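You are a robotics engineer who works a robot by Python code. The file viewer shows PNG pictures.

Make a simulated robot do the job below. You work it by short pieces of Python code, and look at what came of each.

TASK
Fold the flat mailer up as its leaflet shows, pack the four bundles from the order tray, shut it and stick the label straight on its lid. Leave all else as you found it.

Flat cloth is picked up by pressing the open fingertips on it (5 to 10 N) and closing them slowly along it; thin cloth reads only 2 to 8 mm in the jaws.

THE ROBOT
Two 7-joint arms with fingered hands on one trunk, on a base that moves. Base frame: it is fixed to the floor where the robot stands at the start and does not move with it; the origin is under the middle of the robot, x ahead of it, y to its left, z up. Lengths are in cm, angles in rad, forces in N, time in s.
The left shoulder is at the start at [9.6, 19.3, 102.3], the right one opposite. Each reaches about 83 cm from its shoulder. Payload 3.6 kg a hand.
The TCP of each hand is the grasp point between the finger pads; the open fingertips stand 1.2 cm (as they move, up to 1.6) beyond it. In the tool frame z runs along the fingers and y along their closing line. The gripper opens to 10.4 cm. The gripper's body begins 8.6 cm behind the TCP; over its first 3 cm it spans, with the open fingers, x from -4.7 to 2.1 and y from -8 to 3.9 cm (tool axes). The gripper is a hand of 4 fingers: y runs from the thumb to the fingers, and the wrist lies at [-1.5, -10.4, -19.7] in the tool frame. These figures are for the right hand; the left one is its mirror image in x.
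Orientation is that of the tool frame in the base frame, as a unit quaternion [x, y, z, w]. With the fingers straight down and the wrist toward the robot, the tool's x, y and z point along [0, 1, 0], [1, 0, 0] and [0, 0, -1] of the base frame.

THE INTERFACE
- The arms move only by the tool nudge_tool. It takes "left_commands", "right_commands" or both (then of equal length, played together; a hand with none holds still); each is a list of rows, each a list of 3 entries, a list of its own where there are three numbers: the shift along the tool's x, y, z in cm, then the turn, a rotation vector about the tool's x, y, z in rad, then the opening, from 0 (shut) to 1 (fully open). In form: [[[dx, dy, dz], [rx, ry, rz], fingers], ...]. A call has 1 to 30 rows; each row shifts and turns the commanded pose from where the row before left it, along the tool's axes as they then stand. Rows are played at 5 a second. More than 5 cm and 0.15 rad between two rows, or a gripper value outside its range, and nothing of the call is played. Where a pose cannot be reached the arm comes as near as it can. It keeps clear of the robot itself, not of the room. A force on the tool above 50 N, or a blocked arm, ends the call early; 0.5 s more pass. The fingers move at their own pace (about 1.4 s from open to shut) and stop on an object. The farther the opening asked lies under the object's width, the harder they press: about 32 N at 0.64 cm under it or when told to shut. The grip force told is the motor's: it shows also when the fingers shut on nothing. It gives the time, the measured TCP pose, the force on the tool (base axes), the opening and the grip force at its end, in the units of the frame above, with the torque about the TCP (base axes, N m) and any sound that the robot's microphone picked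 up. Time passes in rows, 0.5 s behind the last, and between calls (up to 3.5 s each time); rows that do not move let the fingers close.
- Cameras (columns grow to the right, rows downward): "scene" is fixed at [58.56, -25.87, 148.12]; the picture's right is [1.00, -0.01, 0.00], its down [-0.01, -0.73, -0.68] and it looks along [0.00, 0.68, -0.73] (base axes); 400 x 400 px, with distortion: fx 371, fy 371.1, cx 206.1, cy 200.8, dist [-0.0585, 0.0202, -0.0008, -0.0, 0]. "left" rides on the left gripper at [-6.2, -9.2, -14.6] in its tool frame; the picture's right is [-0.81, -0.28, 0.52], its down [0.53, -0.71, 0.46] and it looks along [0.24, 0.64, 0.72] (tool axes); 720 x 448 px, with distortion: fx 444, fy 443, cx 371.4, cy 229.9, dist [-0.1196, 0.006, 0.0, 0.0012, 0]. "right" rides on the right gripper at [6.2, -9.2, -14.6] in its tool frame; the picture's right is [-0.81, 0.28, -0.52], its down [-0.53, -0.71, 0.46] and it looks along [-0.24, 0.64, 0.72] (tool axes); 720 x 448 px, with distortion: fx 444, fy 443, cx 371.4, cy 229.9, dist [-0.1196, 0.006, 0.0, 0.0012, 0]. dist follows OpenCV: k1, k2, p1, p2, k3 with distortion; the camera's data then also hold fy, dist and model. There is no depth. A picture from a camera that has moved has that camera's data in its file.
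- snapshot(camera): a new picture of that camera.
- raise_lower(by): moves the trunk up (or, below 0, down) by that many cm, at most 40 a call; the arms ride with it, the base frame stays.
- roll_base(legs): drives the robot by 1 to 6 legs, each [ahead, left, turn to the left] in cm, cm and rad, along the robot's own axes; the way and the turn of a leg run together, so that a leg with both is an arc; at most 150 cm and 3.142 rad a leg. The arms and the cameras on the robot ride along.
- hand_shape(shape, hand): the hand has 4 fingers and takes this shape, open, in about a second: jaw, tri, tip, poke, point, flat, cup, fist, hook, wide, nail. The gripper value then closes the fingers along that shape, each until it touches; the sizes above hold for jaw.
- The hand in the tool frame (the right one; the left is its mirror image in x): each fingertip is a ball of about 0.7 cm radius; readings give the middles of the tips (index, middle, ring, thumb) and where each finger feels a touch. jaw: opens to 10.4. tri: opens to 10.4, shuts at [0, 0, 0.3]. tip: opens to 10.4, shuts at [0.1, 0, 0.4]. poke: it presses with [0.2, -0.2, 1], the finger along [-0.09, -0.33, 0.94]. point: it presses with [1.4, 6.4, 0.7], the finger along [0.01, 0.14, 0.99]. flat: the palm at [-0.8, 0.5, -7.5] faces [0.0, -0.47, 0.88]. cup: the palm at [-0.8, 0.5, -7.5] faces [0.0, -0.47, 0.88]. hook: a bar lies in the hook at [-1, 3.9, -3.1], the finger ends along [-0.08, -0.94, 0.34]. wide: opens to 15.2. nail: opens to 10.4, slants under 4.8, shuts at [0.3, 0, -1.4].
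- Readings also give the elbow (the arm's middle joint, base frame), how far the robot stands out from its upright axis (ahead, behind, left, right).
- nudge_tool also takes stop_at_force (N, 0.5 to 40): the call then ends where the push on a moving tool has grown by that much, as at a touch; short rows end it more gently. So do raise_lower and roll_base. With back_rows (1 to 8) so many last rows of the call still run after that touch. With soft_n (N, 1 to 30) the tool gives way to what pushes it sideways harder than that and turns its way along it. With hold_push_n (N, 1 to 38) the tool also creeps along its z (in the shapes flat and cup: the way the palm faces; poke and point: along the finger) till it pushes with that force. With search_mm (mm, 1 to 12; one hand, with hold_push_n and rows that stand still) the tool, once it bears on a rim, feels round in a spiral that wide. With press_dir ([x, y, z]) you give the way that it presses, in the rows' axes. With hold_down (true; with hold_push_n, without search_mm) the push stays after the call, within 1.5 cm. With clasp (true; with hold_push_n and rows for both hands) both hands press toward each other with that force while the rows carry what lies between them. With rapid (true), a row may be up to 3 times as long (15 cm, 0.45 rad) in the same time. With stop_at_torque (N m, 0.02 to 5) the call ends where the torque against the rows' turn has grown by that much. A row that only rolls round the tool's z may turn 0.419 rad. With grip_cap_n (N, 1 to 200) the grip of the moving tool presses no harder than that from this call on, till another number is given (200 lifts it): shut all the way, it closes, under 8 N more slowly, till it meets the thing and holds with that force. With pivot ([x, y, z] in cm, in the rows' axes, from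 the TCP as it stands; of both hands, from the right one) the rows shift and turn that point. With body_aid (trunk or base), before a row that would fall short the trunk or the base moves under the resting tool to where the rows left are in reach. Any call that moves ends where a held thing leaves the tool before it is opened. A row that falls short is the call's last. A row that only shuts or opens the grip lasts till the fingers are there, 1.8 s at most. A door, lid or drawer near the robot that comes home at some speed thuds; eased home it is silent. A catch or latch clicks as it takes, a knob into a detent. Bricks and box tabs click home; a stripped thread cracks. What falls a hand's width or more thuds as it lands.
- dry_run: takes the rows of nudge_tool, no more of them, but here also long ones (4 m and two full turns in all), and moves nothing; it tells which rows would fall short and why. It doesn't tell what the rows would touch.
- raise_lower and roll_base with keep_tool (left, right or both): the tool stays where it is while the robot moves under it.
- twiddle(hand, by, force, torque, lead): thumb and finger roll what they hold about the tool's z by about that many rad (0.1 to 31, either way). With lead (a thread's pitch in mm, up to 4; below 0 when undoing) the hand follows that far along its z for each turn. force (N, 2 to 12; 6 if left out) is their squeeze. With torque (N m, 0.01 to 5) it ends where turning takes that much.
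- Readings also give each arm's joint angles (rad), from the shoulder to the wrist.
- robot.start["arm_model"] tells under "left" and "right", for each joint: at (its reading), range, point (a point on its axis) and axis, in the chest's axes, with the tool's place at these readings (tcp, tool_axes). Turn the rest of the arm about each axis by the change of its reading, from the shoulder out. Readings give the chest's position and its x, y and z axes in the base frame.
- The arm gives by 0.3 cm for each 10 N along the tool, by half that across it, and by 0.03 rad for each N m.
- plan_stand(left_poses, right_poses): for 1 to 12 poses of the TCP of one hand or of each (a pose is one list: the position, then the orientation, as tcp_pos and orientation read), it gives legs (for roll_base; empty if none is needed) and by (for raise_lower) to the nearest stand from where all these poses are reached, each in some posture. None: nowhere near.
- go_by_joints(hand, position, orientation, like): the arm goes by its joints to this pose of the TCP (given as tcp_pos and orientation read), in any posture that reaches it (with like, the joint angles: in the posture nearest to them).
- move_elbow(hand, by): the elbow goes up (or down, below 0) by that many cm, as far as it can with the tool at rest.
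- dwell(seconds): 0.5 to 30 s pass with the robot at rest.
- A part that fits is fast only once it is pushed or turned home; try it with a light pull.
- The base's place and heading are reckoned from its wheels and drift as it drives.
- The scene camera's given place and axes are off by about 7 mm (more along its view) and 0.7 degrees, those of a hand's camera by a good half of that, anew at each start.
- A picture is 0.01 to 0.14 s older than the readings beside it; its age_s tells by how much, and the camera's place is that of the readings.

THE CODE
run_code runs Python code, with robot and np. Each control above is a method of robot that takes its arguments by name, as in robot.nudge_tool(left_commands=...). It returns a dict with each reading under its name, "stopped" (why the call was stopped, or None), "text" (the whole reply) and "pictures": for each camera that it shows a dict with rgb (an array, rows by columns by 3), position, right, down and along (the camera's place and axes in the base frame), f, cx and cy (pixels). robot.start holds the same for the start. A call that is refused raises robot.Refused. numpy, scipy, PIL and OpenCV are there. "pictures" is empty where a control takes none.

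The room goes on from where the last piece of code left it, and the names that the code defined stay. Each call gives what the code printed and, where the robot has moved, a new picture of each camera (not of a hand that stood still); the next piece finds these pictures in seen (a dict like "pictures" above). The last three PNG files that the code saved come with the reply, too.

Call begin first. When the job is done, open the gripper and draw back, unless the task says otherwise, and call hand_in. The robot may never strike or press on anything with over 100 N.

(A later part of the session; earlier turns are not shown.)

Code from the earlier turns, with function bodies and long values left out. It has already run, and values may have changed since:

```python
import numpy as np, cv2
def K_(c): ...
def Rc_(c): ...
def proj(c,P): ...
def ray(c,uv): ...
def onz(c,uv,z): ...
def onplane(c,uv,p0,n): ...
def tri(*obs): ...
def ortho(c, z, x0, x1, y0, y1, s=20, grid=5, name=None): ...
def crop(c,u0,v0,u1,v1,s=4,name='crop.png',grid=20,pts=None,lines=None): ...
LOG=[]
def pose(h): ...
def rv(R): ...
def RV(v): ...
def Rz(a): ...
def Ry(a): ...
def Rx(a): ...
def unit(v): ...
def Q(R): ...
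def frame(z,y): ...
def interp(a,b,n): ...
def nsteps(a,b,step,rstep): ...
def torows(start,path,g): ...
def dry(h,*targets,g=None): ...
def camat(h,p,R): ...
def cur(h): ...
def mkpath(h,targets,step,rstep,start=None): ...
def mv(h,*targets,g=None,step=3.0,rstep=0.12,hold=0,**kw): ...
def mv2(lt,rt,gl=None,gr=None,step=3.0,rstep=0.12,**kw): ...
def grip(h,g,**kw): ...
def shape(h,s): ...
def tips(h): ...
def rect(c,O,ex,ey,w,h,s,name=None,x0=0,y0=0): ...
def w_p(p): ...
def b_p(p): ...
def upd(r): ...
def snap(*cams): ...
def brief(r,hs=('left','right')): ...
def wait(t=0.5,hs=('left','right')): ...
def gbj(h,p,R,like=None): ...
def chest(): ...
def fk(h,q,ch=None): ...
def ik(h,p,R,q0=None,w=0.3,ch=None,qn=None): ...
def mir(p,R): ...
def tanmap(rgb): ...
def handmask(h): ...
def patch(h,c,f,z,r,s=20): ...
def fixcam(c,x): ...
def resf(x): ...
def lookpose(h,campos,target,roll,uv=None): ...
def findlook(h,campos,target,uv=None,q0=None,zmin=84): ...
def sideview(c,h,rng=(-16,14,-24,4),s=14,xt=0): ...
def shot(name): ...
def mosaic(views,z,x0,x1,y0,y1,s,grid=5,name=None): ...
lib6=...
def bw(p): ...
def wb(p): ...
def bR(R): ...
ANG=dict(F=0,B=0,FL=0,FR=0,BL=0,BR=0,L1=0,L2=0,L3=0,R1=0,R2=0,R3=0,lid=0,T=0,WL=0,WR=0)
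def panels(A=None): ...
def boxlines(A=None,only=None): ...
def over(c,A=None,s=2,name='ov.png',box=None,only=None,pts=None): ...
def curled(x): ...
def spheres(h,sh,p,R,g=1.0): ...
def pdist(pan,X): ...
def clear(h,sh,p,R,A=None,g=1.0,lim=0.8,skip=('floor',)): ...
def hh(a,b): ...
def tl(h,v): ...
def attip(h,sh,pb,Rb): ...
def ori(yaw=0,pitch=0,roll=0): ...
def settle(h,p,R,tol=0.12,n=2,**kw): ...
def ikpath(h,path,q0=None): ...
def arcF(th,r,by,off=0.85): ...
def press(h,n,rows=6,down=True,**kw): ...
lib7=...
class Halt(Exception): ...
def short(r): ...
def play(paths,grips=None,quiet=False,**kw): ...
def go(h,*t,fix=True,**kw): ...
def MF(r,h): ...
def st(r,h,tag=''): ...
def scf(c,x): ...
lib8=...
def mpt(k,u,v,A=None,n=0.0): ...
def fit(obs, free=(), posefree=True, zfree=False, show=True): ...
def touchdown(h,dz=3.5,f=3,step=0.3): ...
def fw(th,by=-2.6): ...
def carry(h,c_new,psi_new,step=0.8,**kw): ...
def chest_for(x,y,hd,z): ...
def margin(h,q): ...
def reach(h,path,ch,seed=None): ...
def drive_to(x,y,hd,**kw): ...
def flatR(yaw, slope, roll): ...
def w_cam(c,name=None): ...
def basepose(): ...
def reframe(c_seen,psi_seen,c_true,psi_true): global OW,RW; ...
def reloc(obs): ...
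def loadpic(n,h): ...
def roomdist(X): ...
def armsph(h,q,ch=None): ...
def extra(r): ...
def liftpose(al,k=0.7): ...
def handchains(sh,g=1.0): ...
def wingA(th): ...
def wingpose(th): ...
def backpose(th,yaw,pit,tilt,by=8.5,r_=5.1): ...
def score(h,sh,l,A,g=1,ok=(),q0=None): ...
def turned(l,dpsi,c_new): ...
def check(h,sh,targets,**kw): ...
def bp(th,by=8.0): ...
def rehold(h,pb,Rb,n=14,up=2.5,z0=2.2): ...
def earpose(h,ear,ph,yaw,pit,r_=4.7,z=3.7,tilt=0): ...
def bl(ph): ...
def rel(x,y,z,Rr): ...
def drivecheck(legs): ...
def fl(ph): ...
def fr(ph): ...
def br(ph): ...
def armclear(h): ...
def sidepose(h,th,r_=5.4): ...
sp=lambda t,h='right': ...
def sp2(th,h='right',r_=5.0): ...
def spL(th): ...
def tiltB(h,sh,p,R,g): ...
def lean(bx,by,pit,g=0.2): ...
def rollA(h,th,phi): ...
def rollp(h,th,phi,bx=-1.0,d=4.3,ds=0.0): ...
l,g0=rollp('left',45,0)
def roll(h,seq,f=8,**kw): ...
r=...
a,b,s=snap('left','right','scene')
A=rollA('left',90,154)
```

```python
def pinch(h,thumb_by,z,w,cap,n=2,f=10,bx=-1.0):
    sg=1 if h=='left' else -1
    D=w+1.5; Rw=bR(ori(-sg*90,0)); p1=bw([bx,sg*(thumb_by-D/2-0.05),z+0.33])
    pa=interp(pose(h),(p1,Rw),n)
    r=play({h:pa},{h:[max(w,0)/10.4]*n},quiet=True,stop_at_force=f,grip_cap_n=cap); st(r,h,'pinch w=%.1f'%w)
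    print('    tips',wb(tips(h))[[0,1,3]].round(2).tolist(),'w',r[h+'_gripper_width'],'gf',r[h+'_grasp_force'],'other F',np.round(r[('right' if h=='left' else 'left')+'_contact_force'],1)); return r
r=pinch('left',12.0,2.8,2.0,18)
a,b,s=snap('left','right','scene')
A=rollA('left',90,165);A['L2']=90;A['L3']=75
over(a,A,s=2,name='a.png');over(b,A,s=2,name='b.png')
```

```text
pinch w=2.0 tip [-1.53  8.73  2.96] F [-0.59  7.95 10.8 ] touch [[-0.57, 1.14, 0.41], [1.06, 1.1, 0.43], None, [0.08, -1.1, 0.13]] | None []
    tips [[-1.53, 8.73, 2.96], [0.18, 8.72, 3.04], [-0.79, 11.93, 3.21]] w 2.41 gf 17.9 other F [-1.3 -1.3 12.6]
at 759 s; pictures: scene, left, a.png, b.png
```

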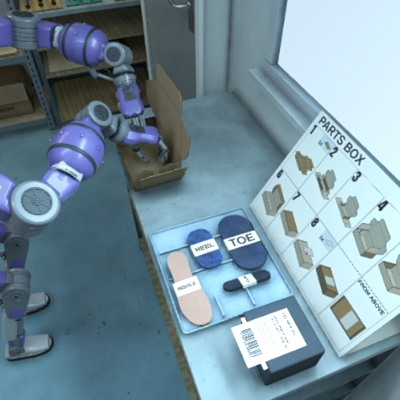

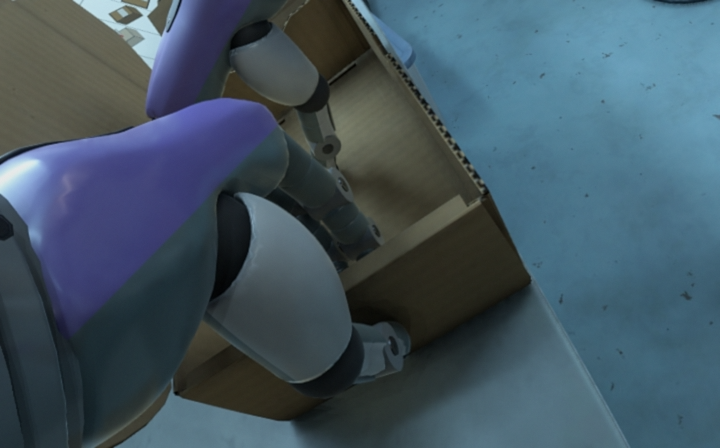

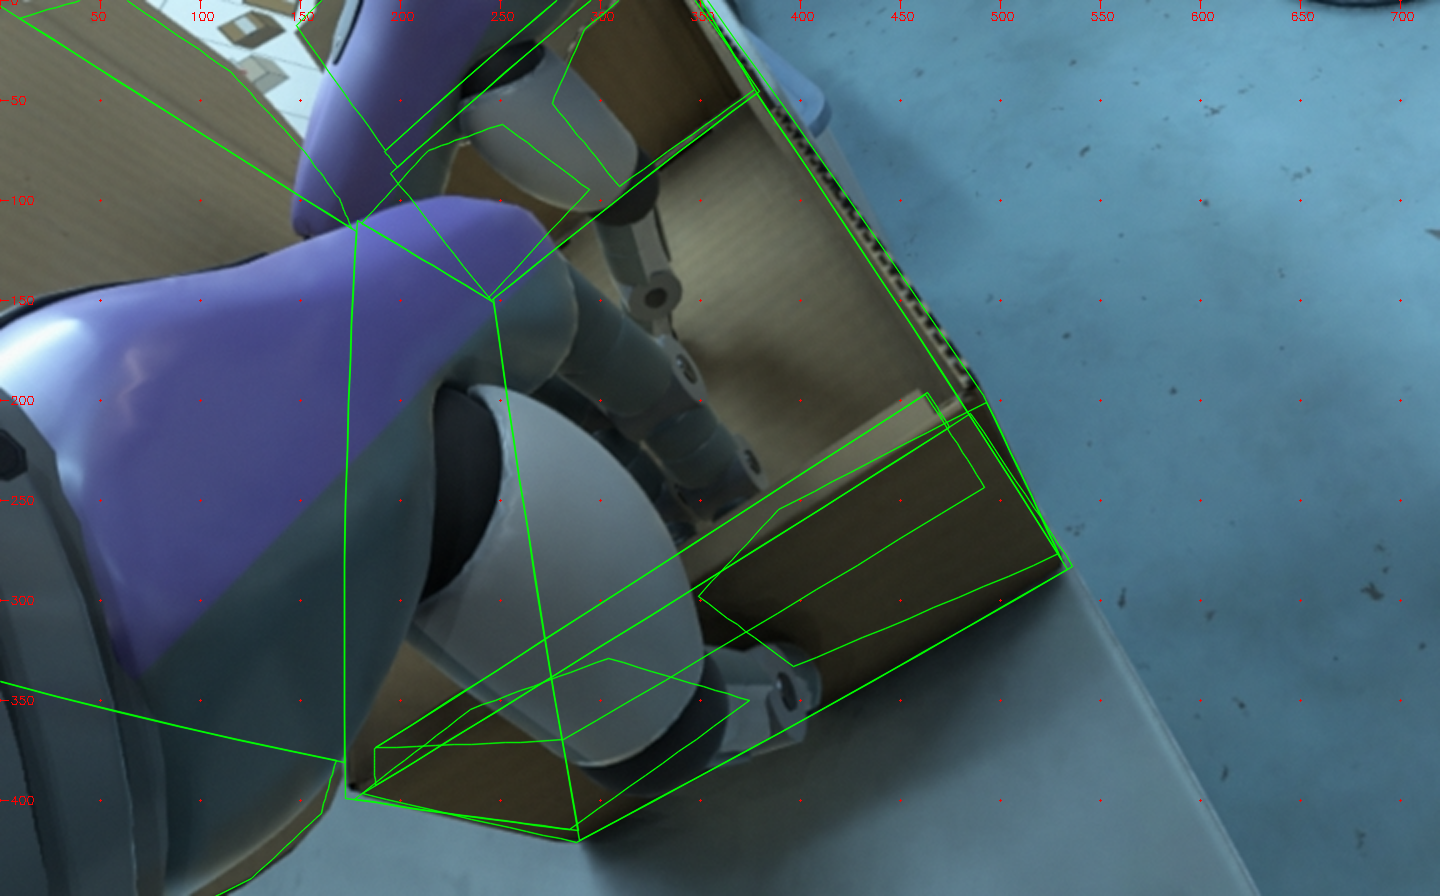

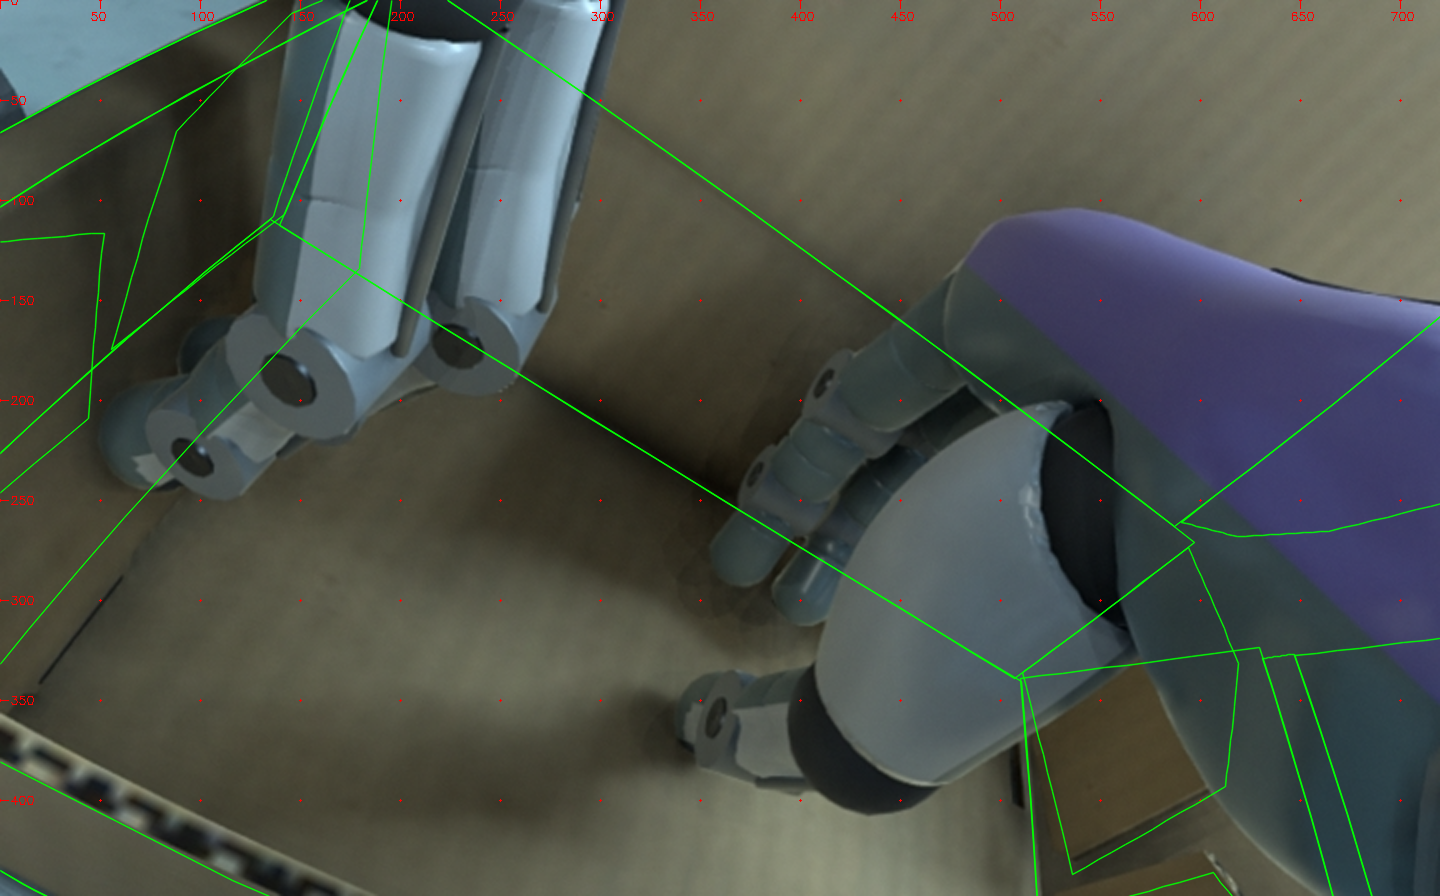

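```python
r=pinch('left',12.2,3.0,1.3,22)
if not r['stopped']: r=pinch('left',12.15,3.0,0.7,22)
a,b,s=snap('left','right','scene')
A=rollA('left',90,180)
over(a,A,s=2,name='a.png');over(b,A,s=2,name='b.png')
```

```text
pinch w=1.3 tip [-1.45  9.02  3.05] F [0.22 3.63 7.4 ] touch [[-0.59, 1.13, 0.37], [1.08, 1.1, 0.33], [2.75, 1.04, 0.14], [0.16, -0.92, 0.09]] | None []
    tips [[-1.45, 9.02, 3.05], [0.13, 9.07, 3.1], [-0.88, 11.98, 3.25]] w 2.25 gf 21.7 other F [-1.4 -2.6 14.2]
pinch w=0.7 tip [-1.64  9.14  3.06] F [ 4.52 -0.42  5.5 ] touch [[-0.62, 1.09, 0.44], [1.07, 1.12, 0.29], [2.67, 0.96, 0.09], [0.07, -0.84, 0.14]] | None []
    tips [[-1.64, 9.14, 3.06], [0.08, 9.11, 3.06], [-0.99, 11.94, 3.28]] w 2.17 gf 22.0 other F [-2.5 -1.4 14.1]
at 761 s; pictures: scene, left, a.png, b.png
```

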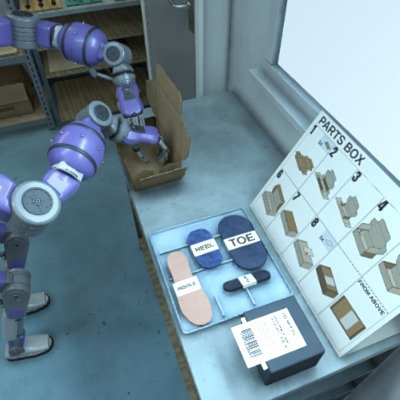

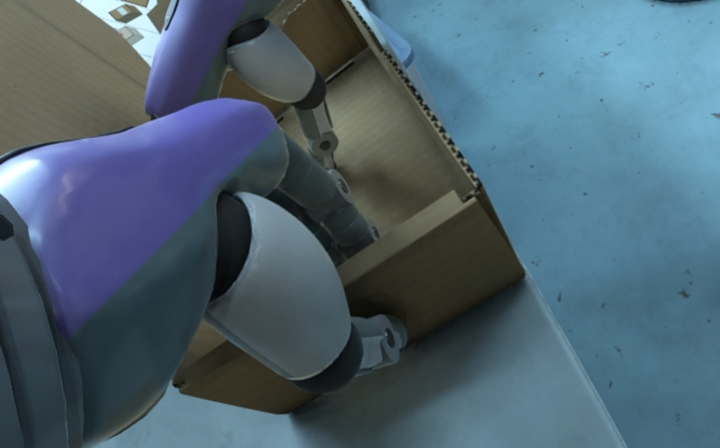

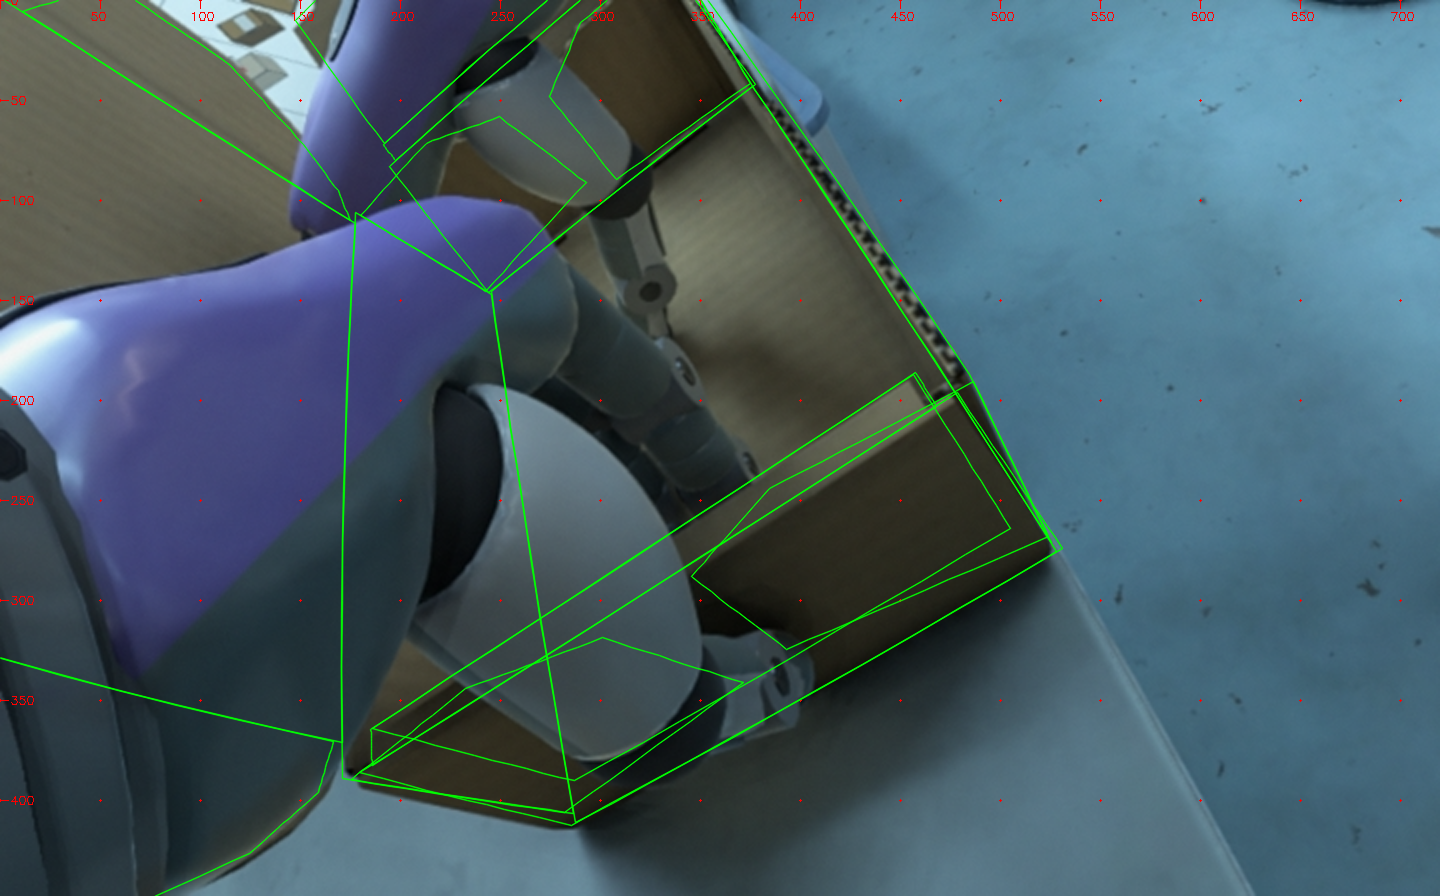

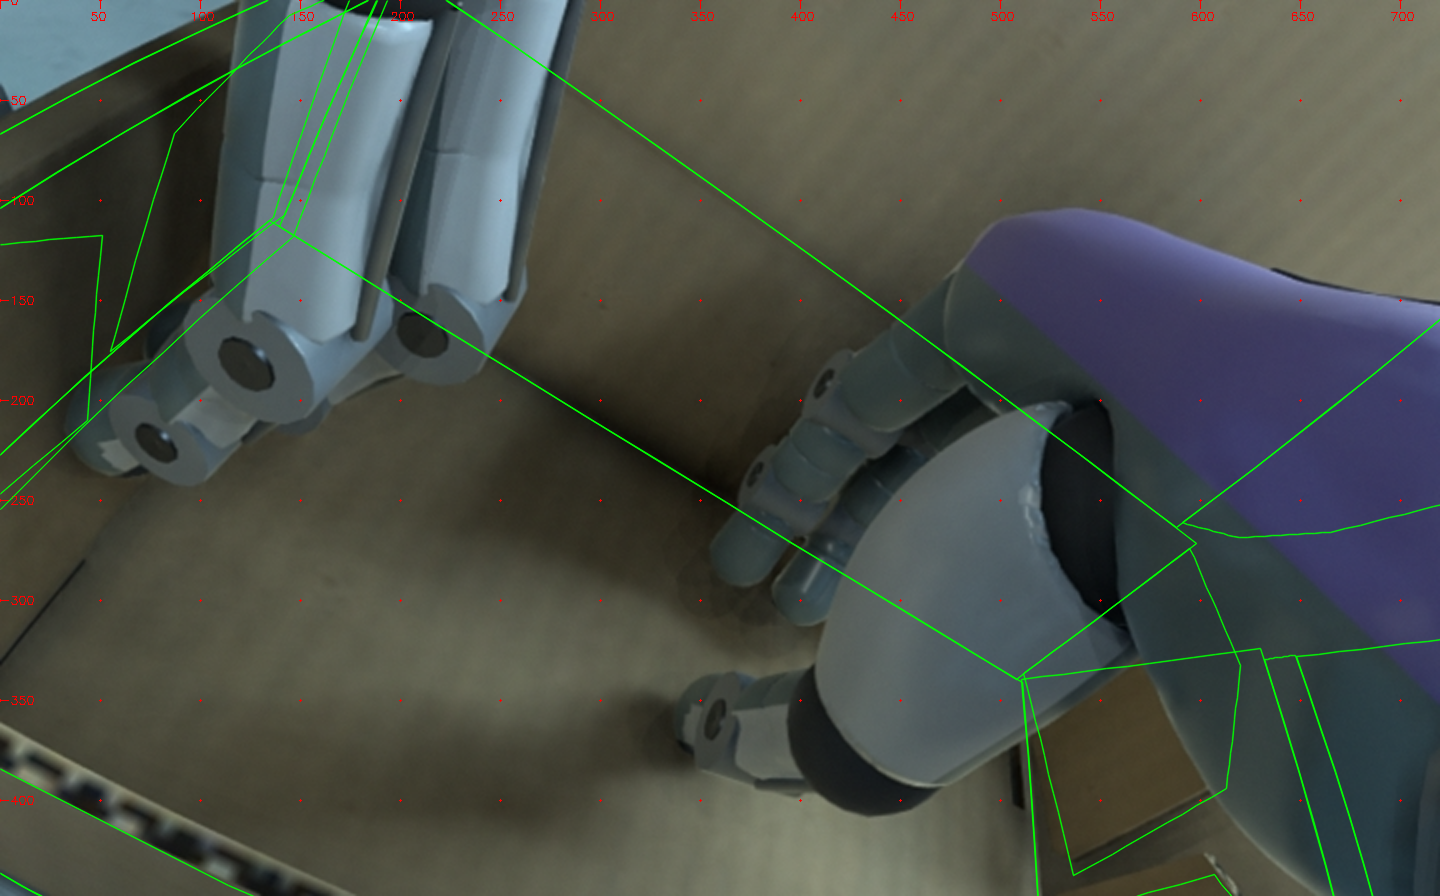

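```python
p,R=pose('left')
r=play({'left':[(p+[0.05,0.1,0.2],R)]*3},{'left':[0.0]*3},quiet=True,grip_cap_n=32); st(r,'left','pinch')
print('    tips',wb(tips('left'))[[0,1,3]].round(2).tolist(),'w',r['left_gripper_width'],'gf',r['left_grasp_force'])
print(r['text'])
a,b,s=snap('left','right','scene')
crop(b,0,100,300,448,s=3,name='b.png',grid=50)
```

```text
pinch tip [-1.94  9.82  2.96] F [3.97 1.81 3.63] touch [[-1.06, 0.47, 0.25], [0.99, 0.47, 0.1], [2.68, 0.55, -0.06], [-0.1, -0.44, 0.1]] | None []
    tips [[-1.94, 9.82, 2.96], [0.27, 9.81, 3.15], [-0.94, 11.64, 3.08]] w 1.03 gf 32.0
time_s: 764.1
left_tcp_pos: [35.9, 68.32, 79.29]
left_orientation: [0.98, 0.197, 0.001, -0.002]
left_contact_force: [4.8, 2.3, 3.5]
left_mean force: [3.14, 3.03, 3.63]
left_torque: [-0.04, 0.0, 0.07]
left_gripper_width: 1.03
left_grasp_force: 32.0
left_shape: jaw
left_fingertips: [[-1.12, 0.92, 0.27], [1.09, 0.94, 0.09], [2.72, 1.0, 0.0], [-0.12, -0.9, 0.16]]
left_touch: [[-1.06, 0.47, 0.25], [0.99, 0.47, 0.1], [2.68, 0.55, -0.06], [-0.1, -0.44, 0.1]]
left_joint angles: [1.796, 0.618, -1.466, 1.251, -1.229, 1.038, 2.065]
left_elbow: [5.17, 84.34, 104.06]
right_tcp_pos: [43.27, 57.99, 77.85]
right_orientation: [0.569, 0.818, 0.068, 0.049]
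right_contact_force: [-1.7, -2.9, 13.3]
right_mean force: [-1.69, -3.39, 14.45]
right_still pressing with: 14
right_torque: [-0.12, 0.31, 0.04]
right_gripper_width: 2.12
right_grasp_force: 0.1
right_shape: jaw
right_fingertips: [[0.63, 1.71, 0.39], [-1.11, 1.81, 0.39], [-2.7, 1.8, -0.09], [0.0, -1.94, 0.24]]
right_touch: [-, -, -, [0.36, -2.19, 1.23]]
right_joint angles: [1.391, 0.37, -1.133, 1.627, 0.197, -1.297, 1.093]
right_elbow: [23.84, 24.06, 93.24]
left joints allow a turn about the tool's z of: [0.873, -0.524]
trunk travel left (down, up): [-35.8, 17.8]
robot x, y, heading: [-14.96, 39.75, 0.343]
stands out: [65.9, 27.2, 41.8, 35.3]
chest position: [-9.2, 42.04, 113.51]
chest axes: [[0.8064, 0.2859, -0.5177], [-0.3341, 0.9425, 0.0001], [0.488, 0.1729, 0.8556]]
stops so far: 1
at 764 s; pictures: scene, left, b.png
```

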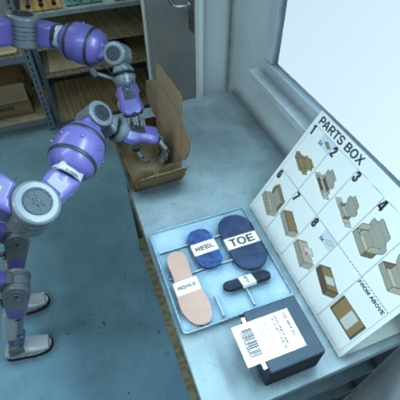

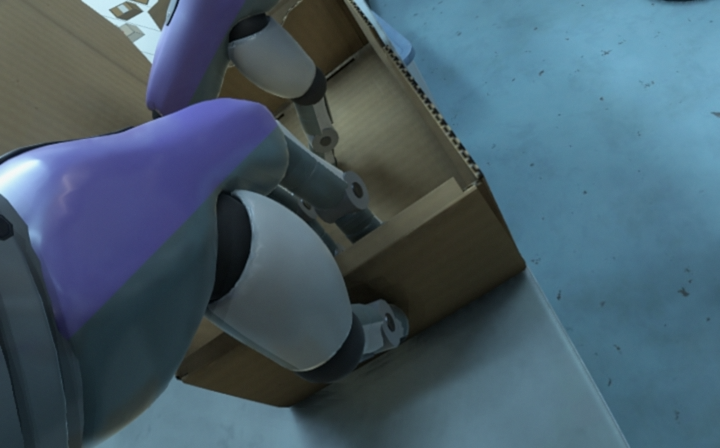

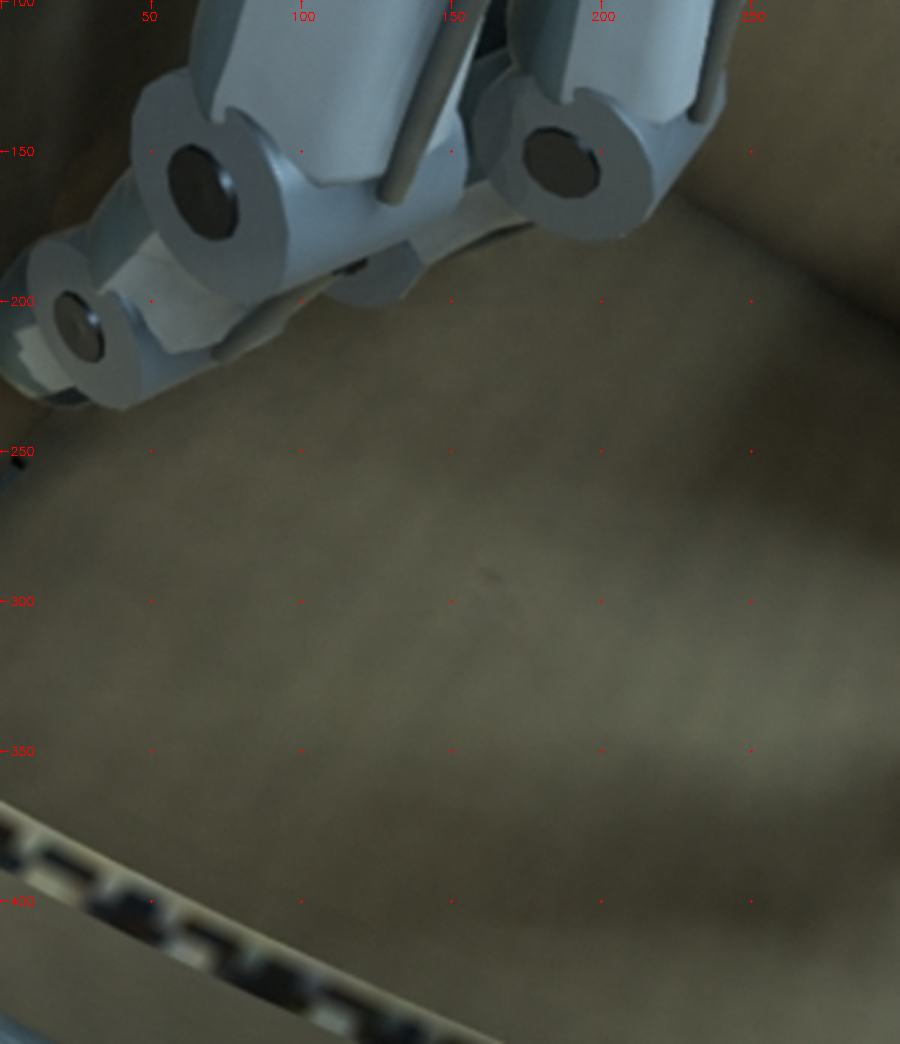

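```python
print([ (l['time_s'],[x for x in l['text'].split('\n') if 'sound' in x or 'click' in x or 'hear' in x]) for l in LOG if any(k in l['text'] for k in ('sound','click','hear'))])
p,R=pose('left')
r=play({'left':[(p,R)]*4},{'left':[0.22]*4},quiet=True); st(r,'left','open')
print('    tips',wb(tips('left'))[[0,1,3]].round(2).tolist(),'w',r['left_gripper_width'],'gf',r['left_grasp_force'])
a,b,s=snap('left','right','scene')
crop(b,0,0,360,448,s=2,name='b.png',grid=50)
```

```text
[(231.9, ['heard: thud'])]
open tip [-1.35  8.98  2.84] F [ 1.21 -0.03  0.43] touch None | None []
    tips [[-1.35, 8.98, 2.84], [0.29, 8.78, 2.86], [-0.9, 12.67, 2.89]] w 2.3 gf 0.1
at 767 s; pictures: scene, left, b.png
```

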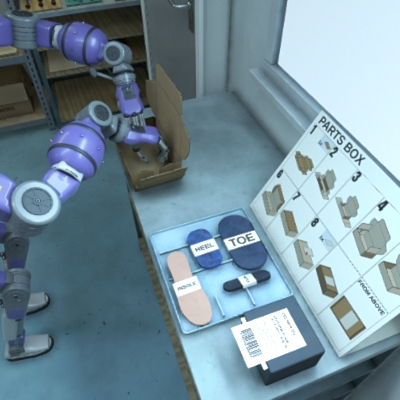

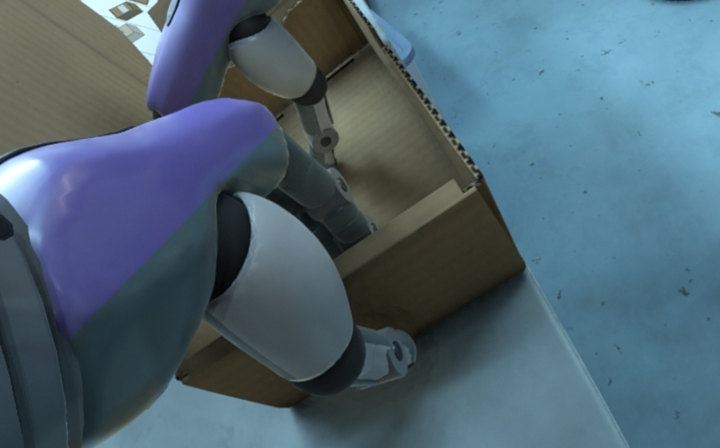

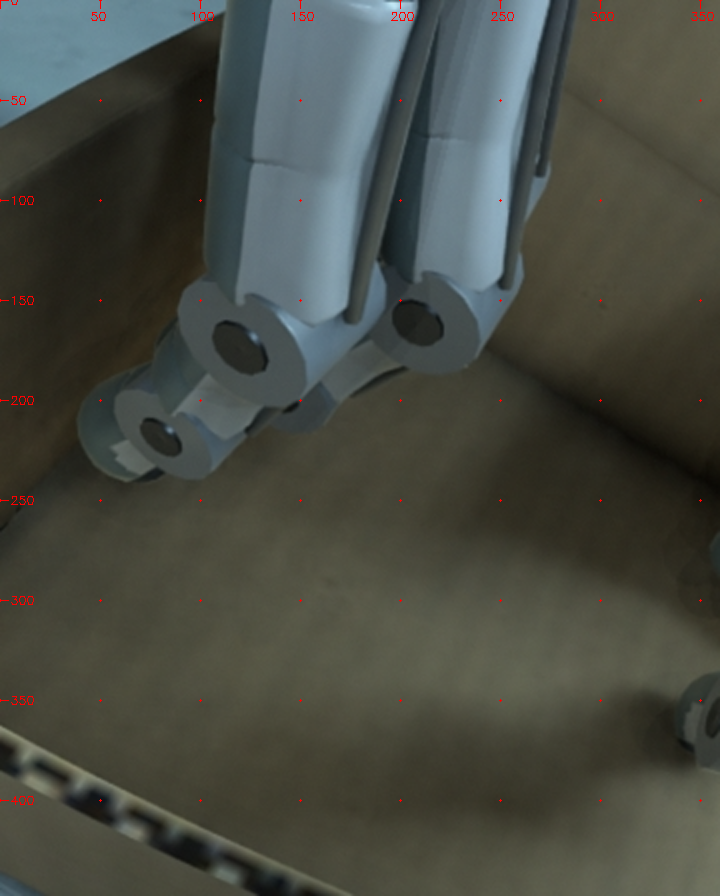

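```python
ANG.update(L1=90,L2=90,L3=90,FL=90,BL=90)
p,R=pose('left')
go('left',(p+[0,0,7],R),(p+[-3,5,13],R),step=1.5,stop_at_force=5)
a,b,s=snap('left','right','scene')
over(s,dict(ANG),s=6,box=(90,40,290,220),name='s.png');over(a,dict(ANG),s=2,name='a.png');over(b,dict(ANG),s=2,name='b.png')
```

```text
left at [53.43 15.92 92.3 ] err [-0.11  0.02  0.01] F=[-0.27 -0.75 -0.3 ] q=[ 1.99  0.83 -1.39  1.5  -1.16  1.24  2.22]
at 774 s; pictures: scene, left, s.png, a.png, b.png
```

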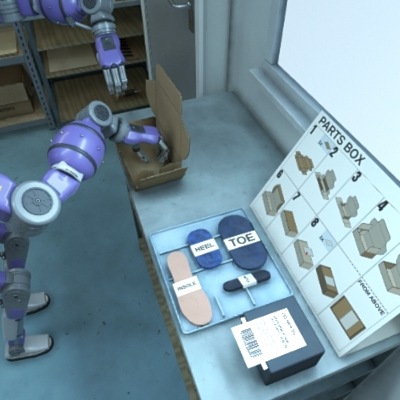

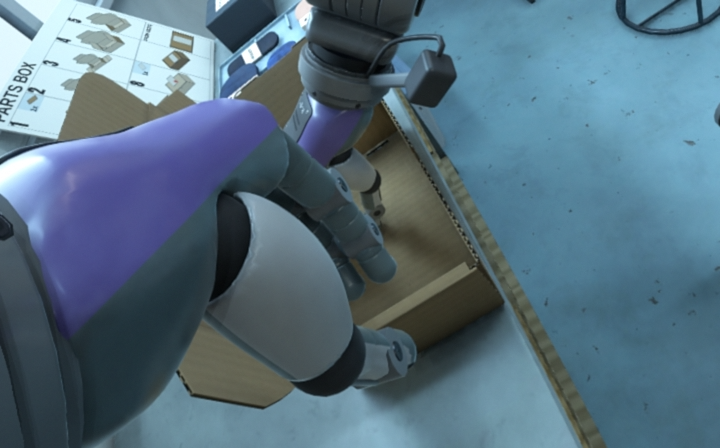

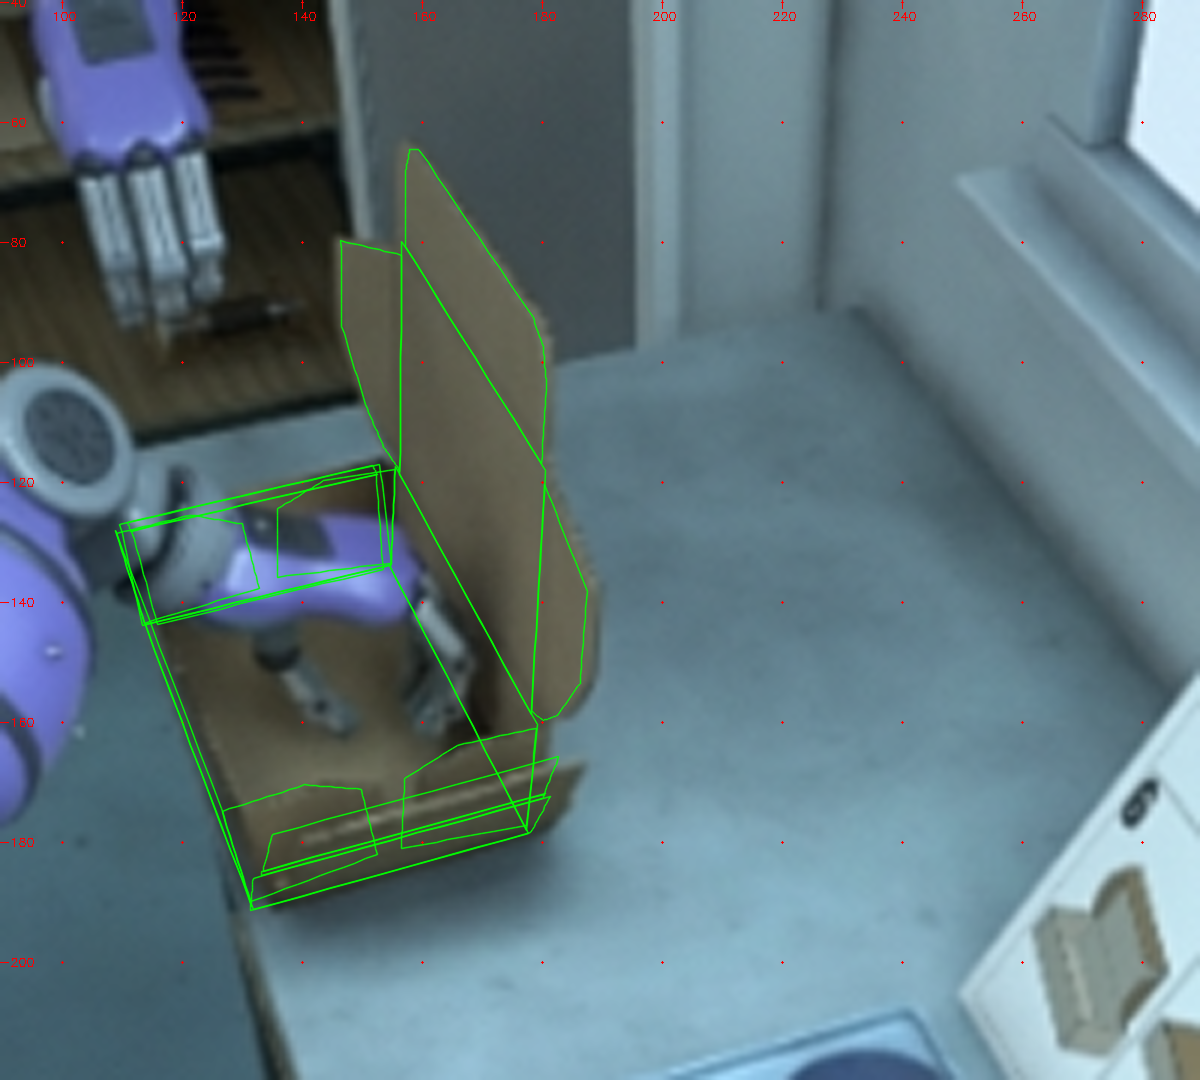

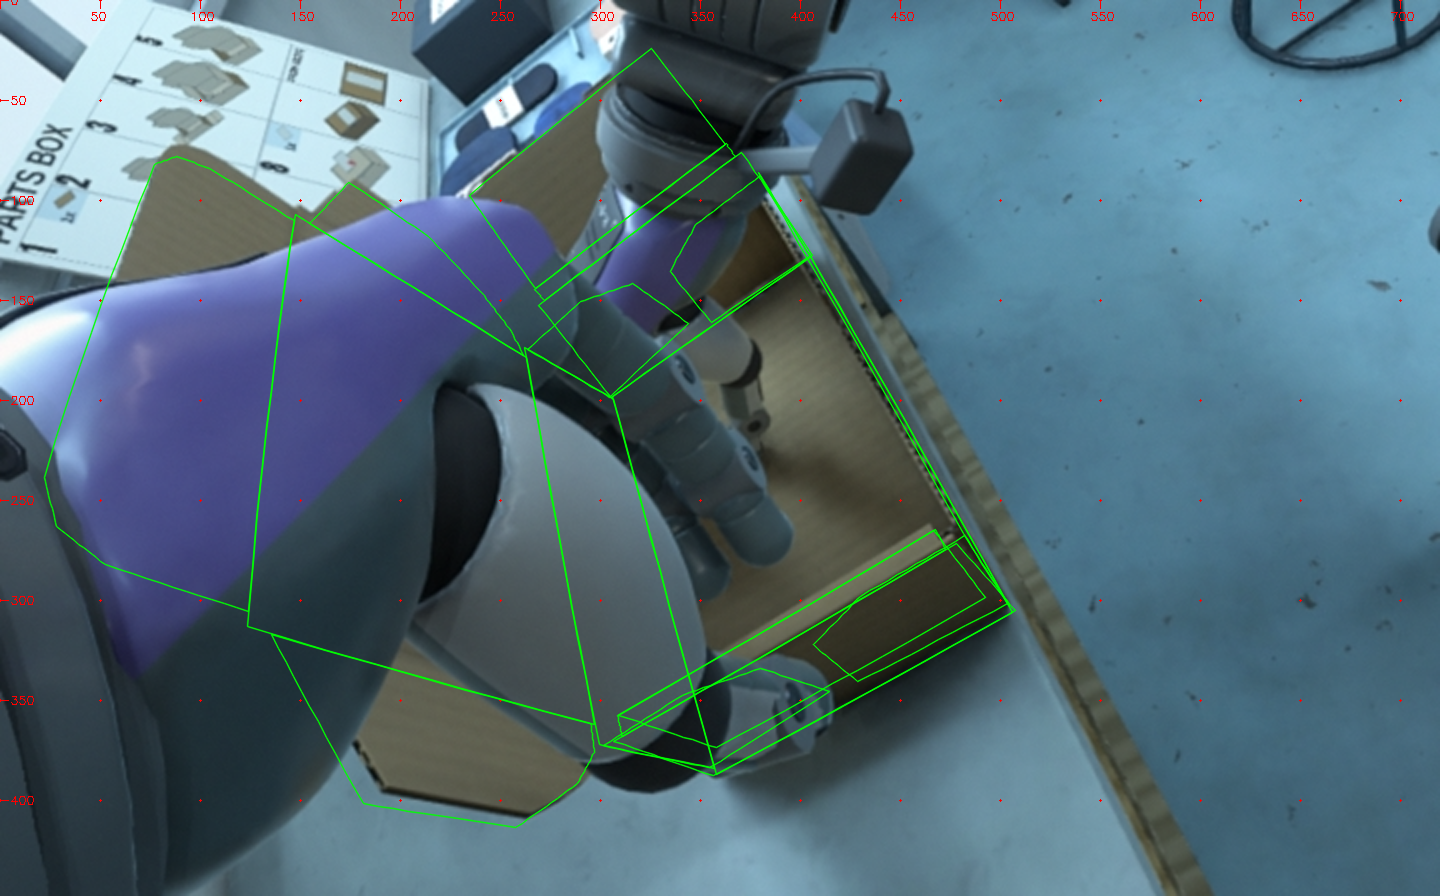

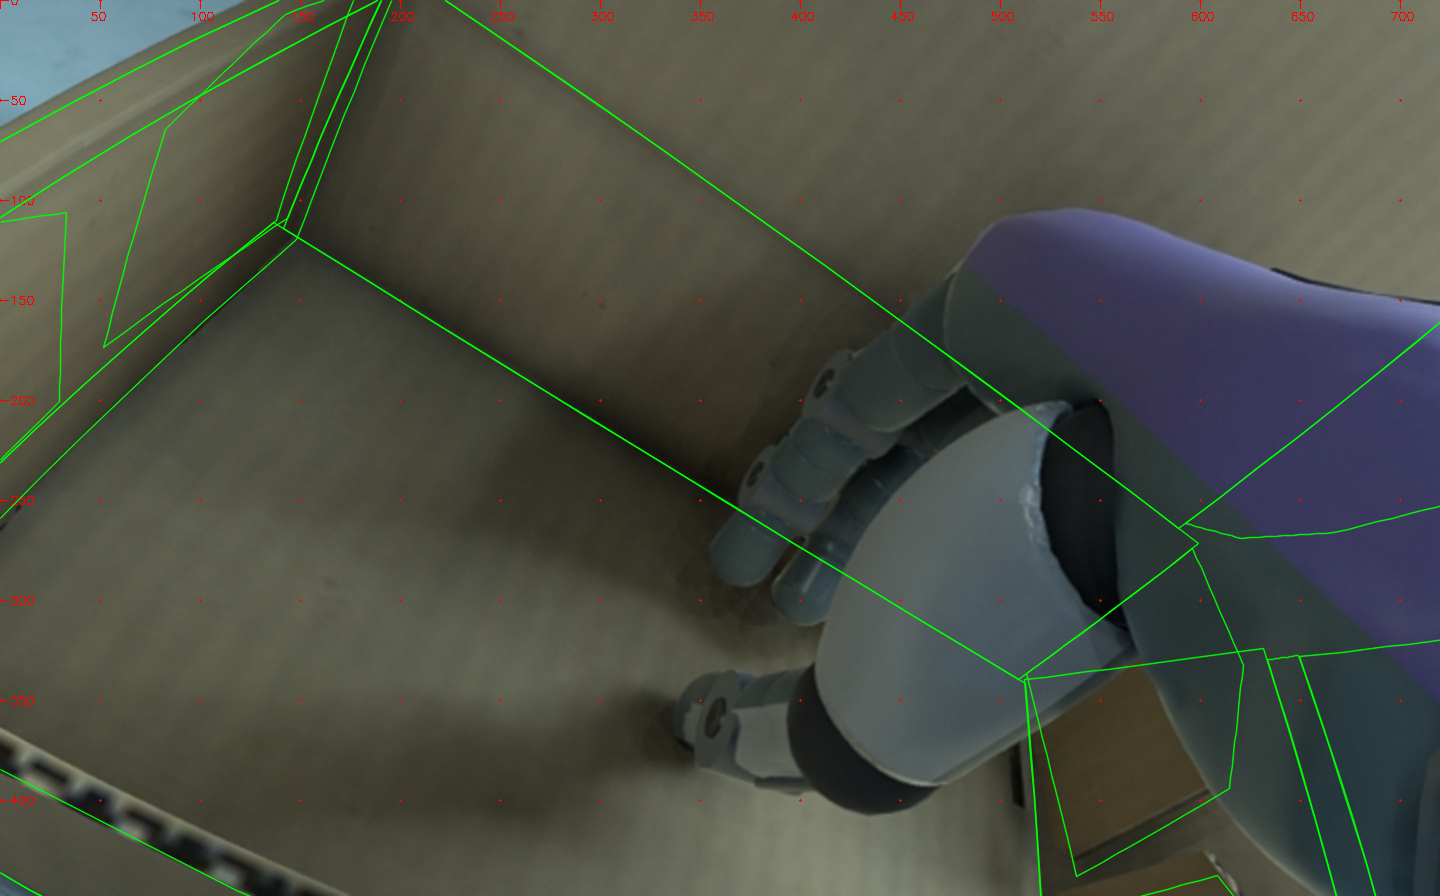

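```python
p,R=pose('right')
go('right',(p+[-1,0,3],R),(p+[-3,0,10],R),(p+[-7,-8,17],bR(ori(25,10))),step=1.5,stop_at_force=6)
grip('right',g0,grip_cap_n=12)
a,b,s=snap('left','right','scene')
ANG['B']=86
over(s,dict(ANG),s=6,box=(90,40,290,220),name='s.png');over(a,dict(ANG),s=2,name='a.png');over(b,dict(ANG),s=2,name='b.png')
```

```text
right at [53.06 -9.34 94.94] err [ 0.01 -0.09  0.11] F=[-0.54 -0.02 -0.5 ] q=[ 1.52  0.82 -0.84  2.12  0.9  -1.3   0.57]
t=785.2 stop=None
  right p=[53.05 -9.34 94.93] F=[-0.34  0.54  0.9 ] T=[-0.01 -0.03  0.02] w=4.65 gf=0.1
  ! left_mean force: [-0.19, 0.15, -0.09]
  ! right_mean force: [0.07, 0.25, 0.14]
  ! stops so far: 1
at 785 s; pictures: scene, right, s.png, a.png, b.png
```

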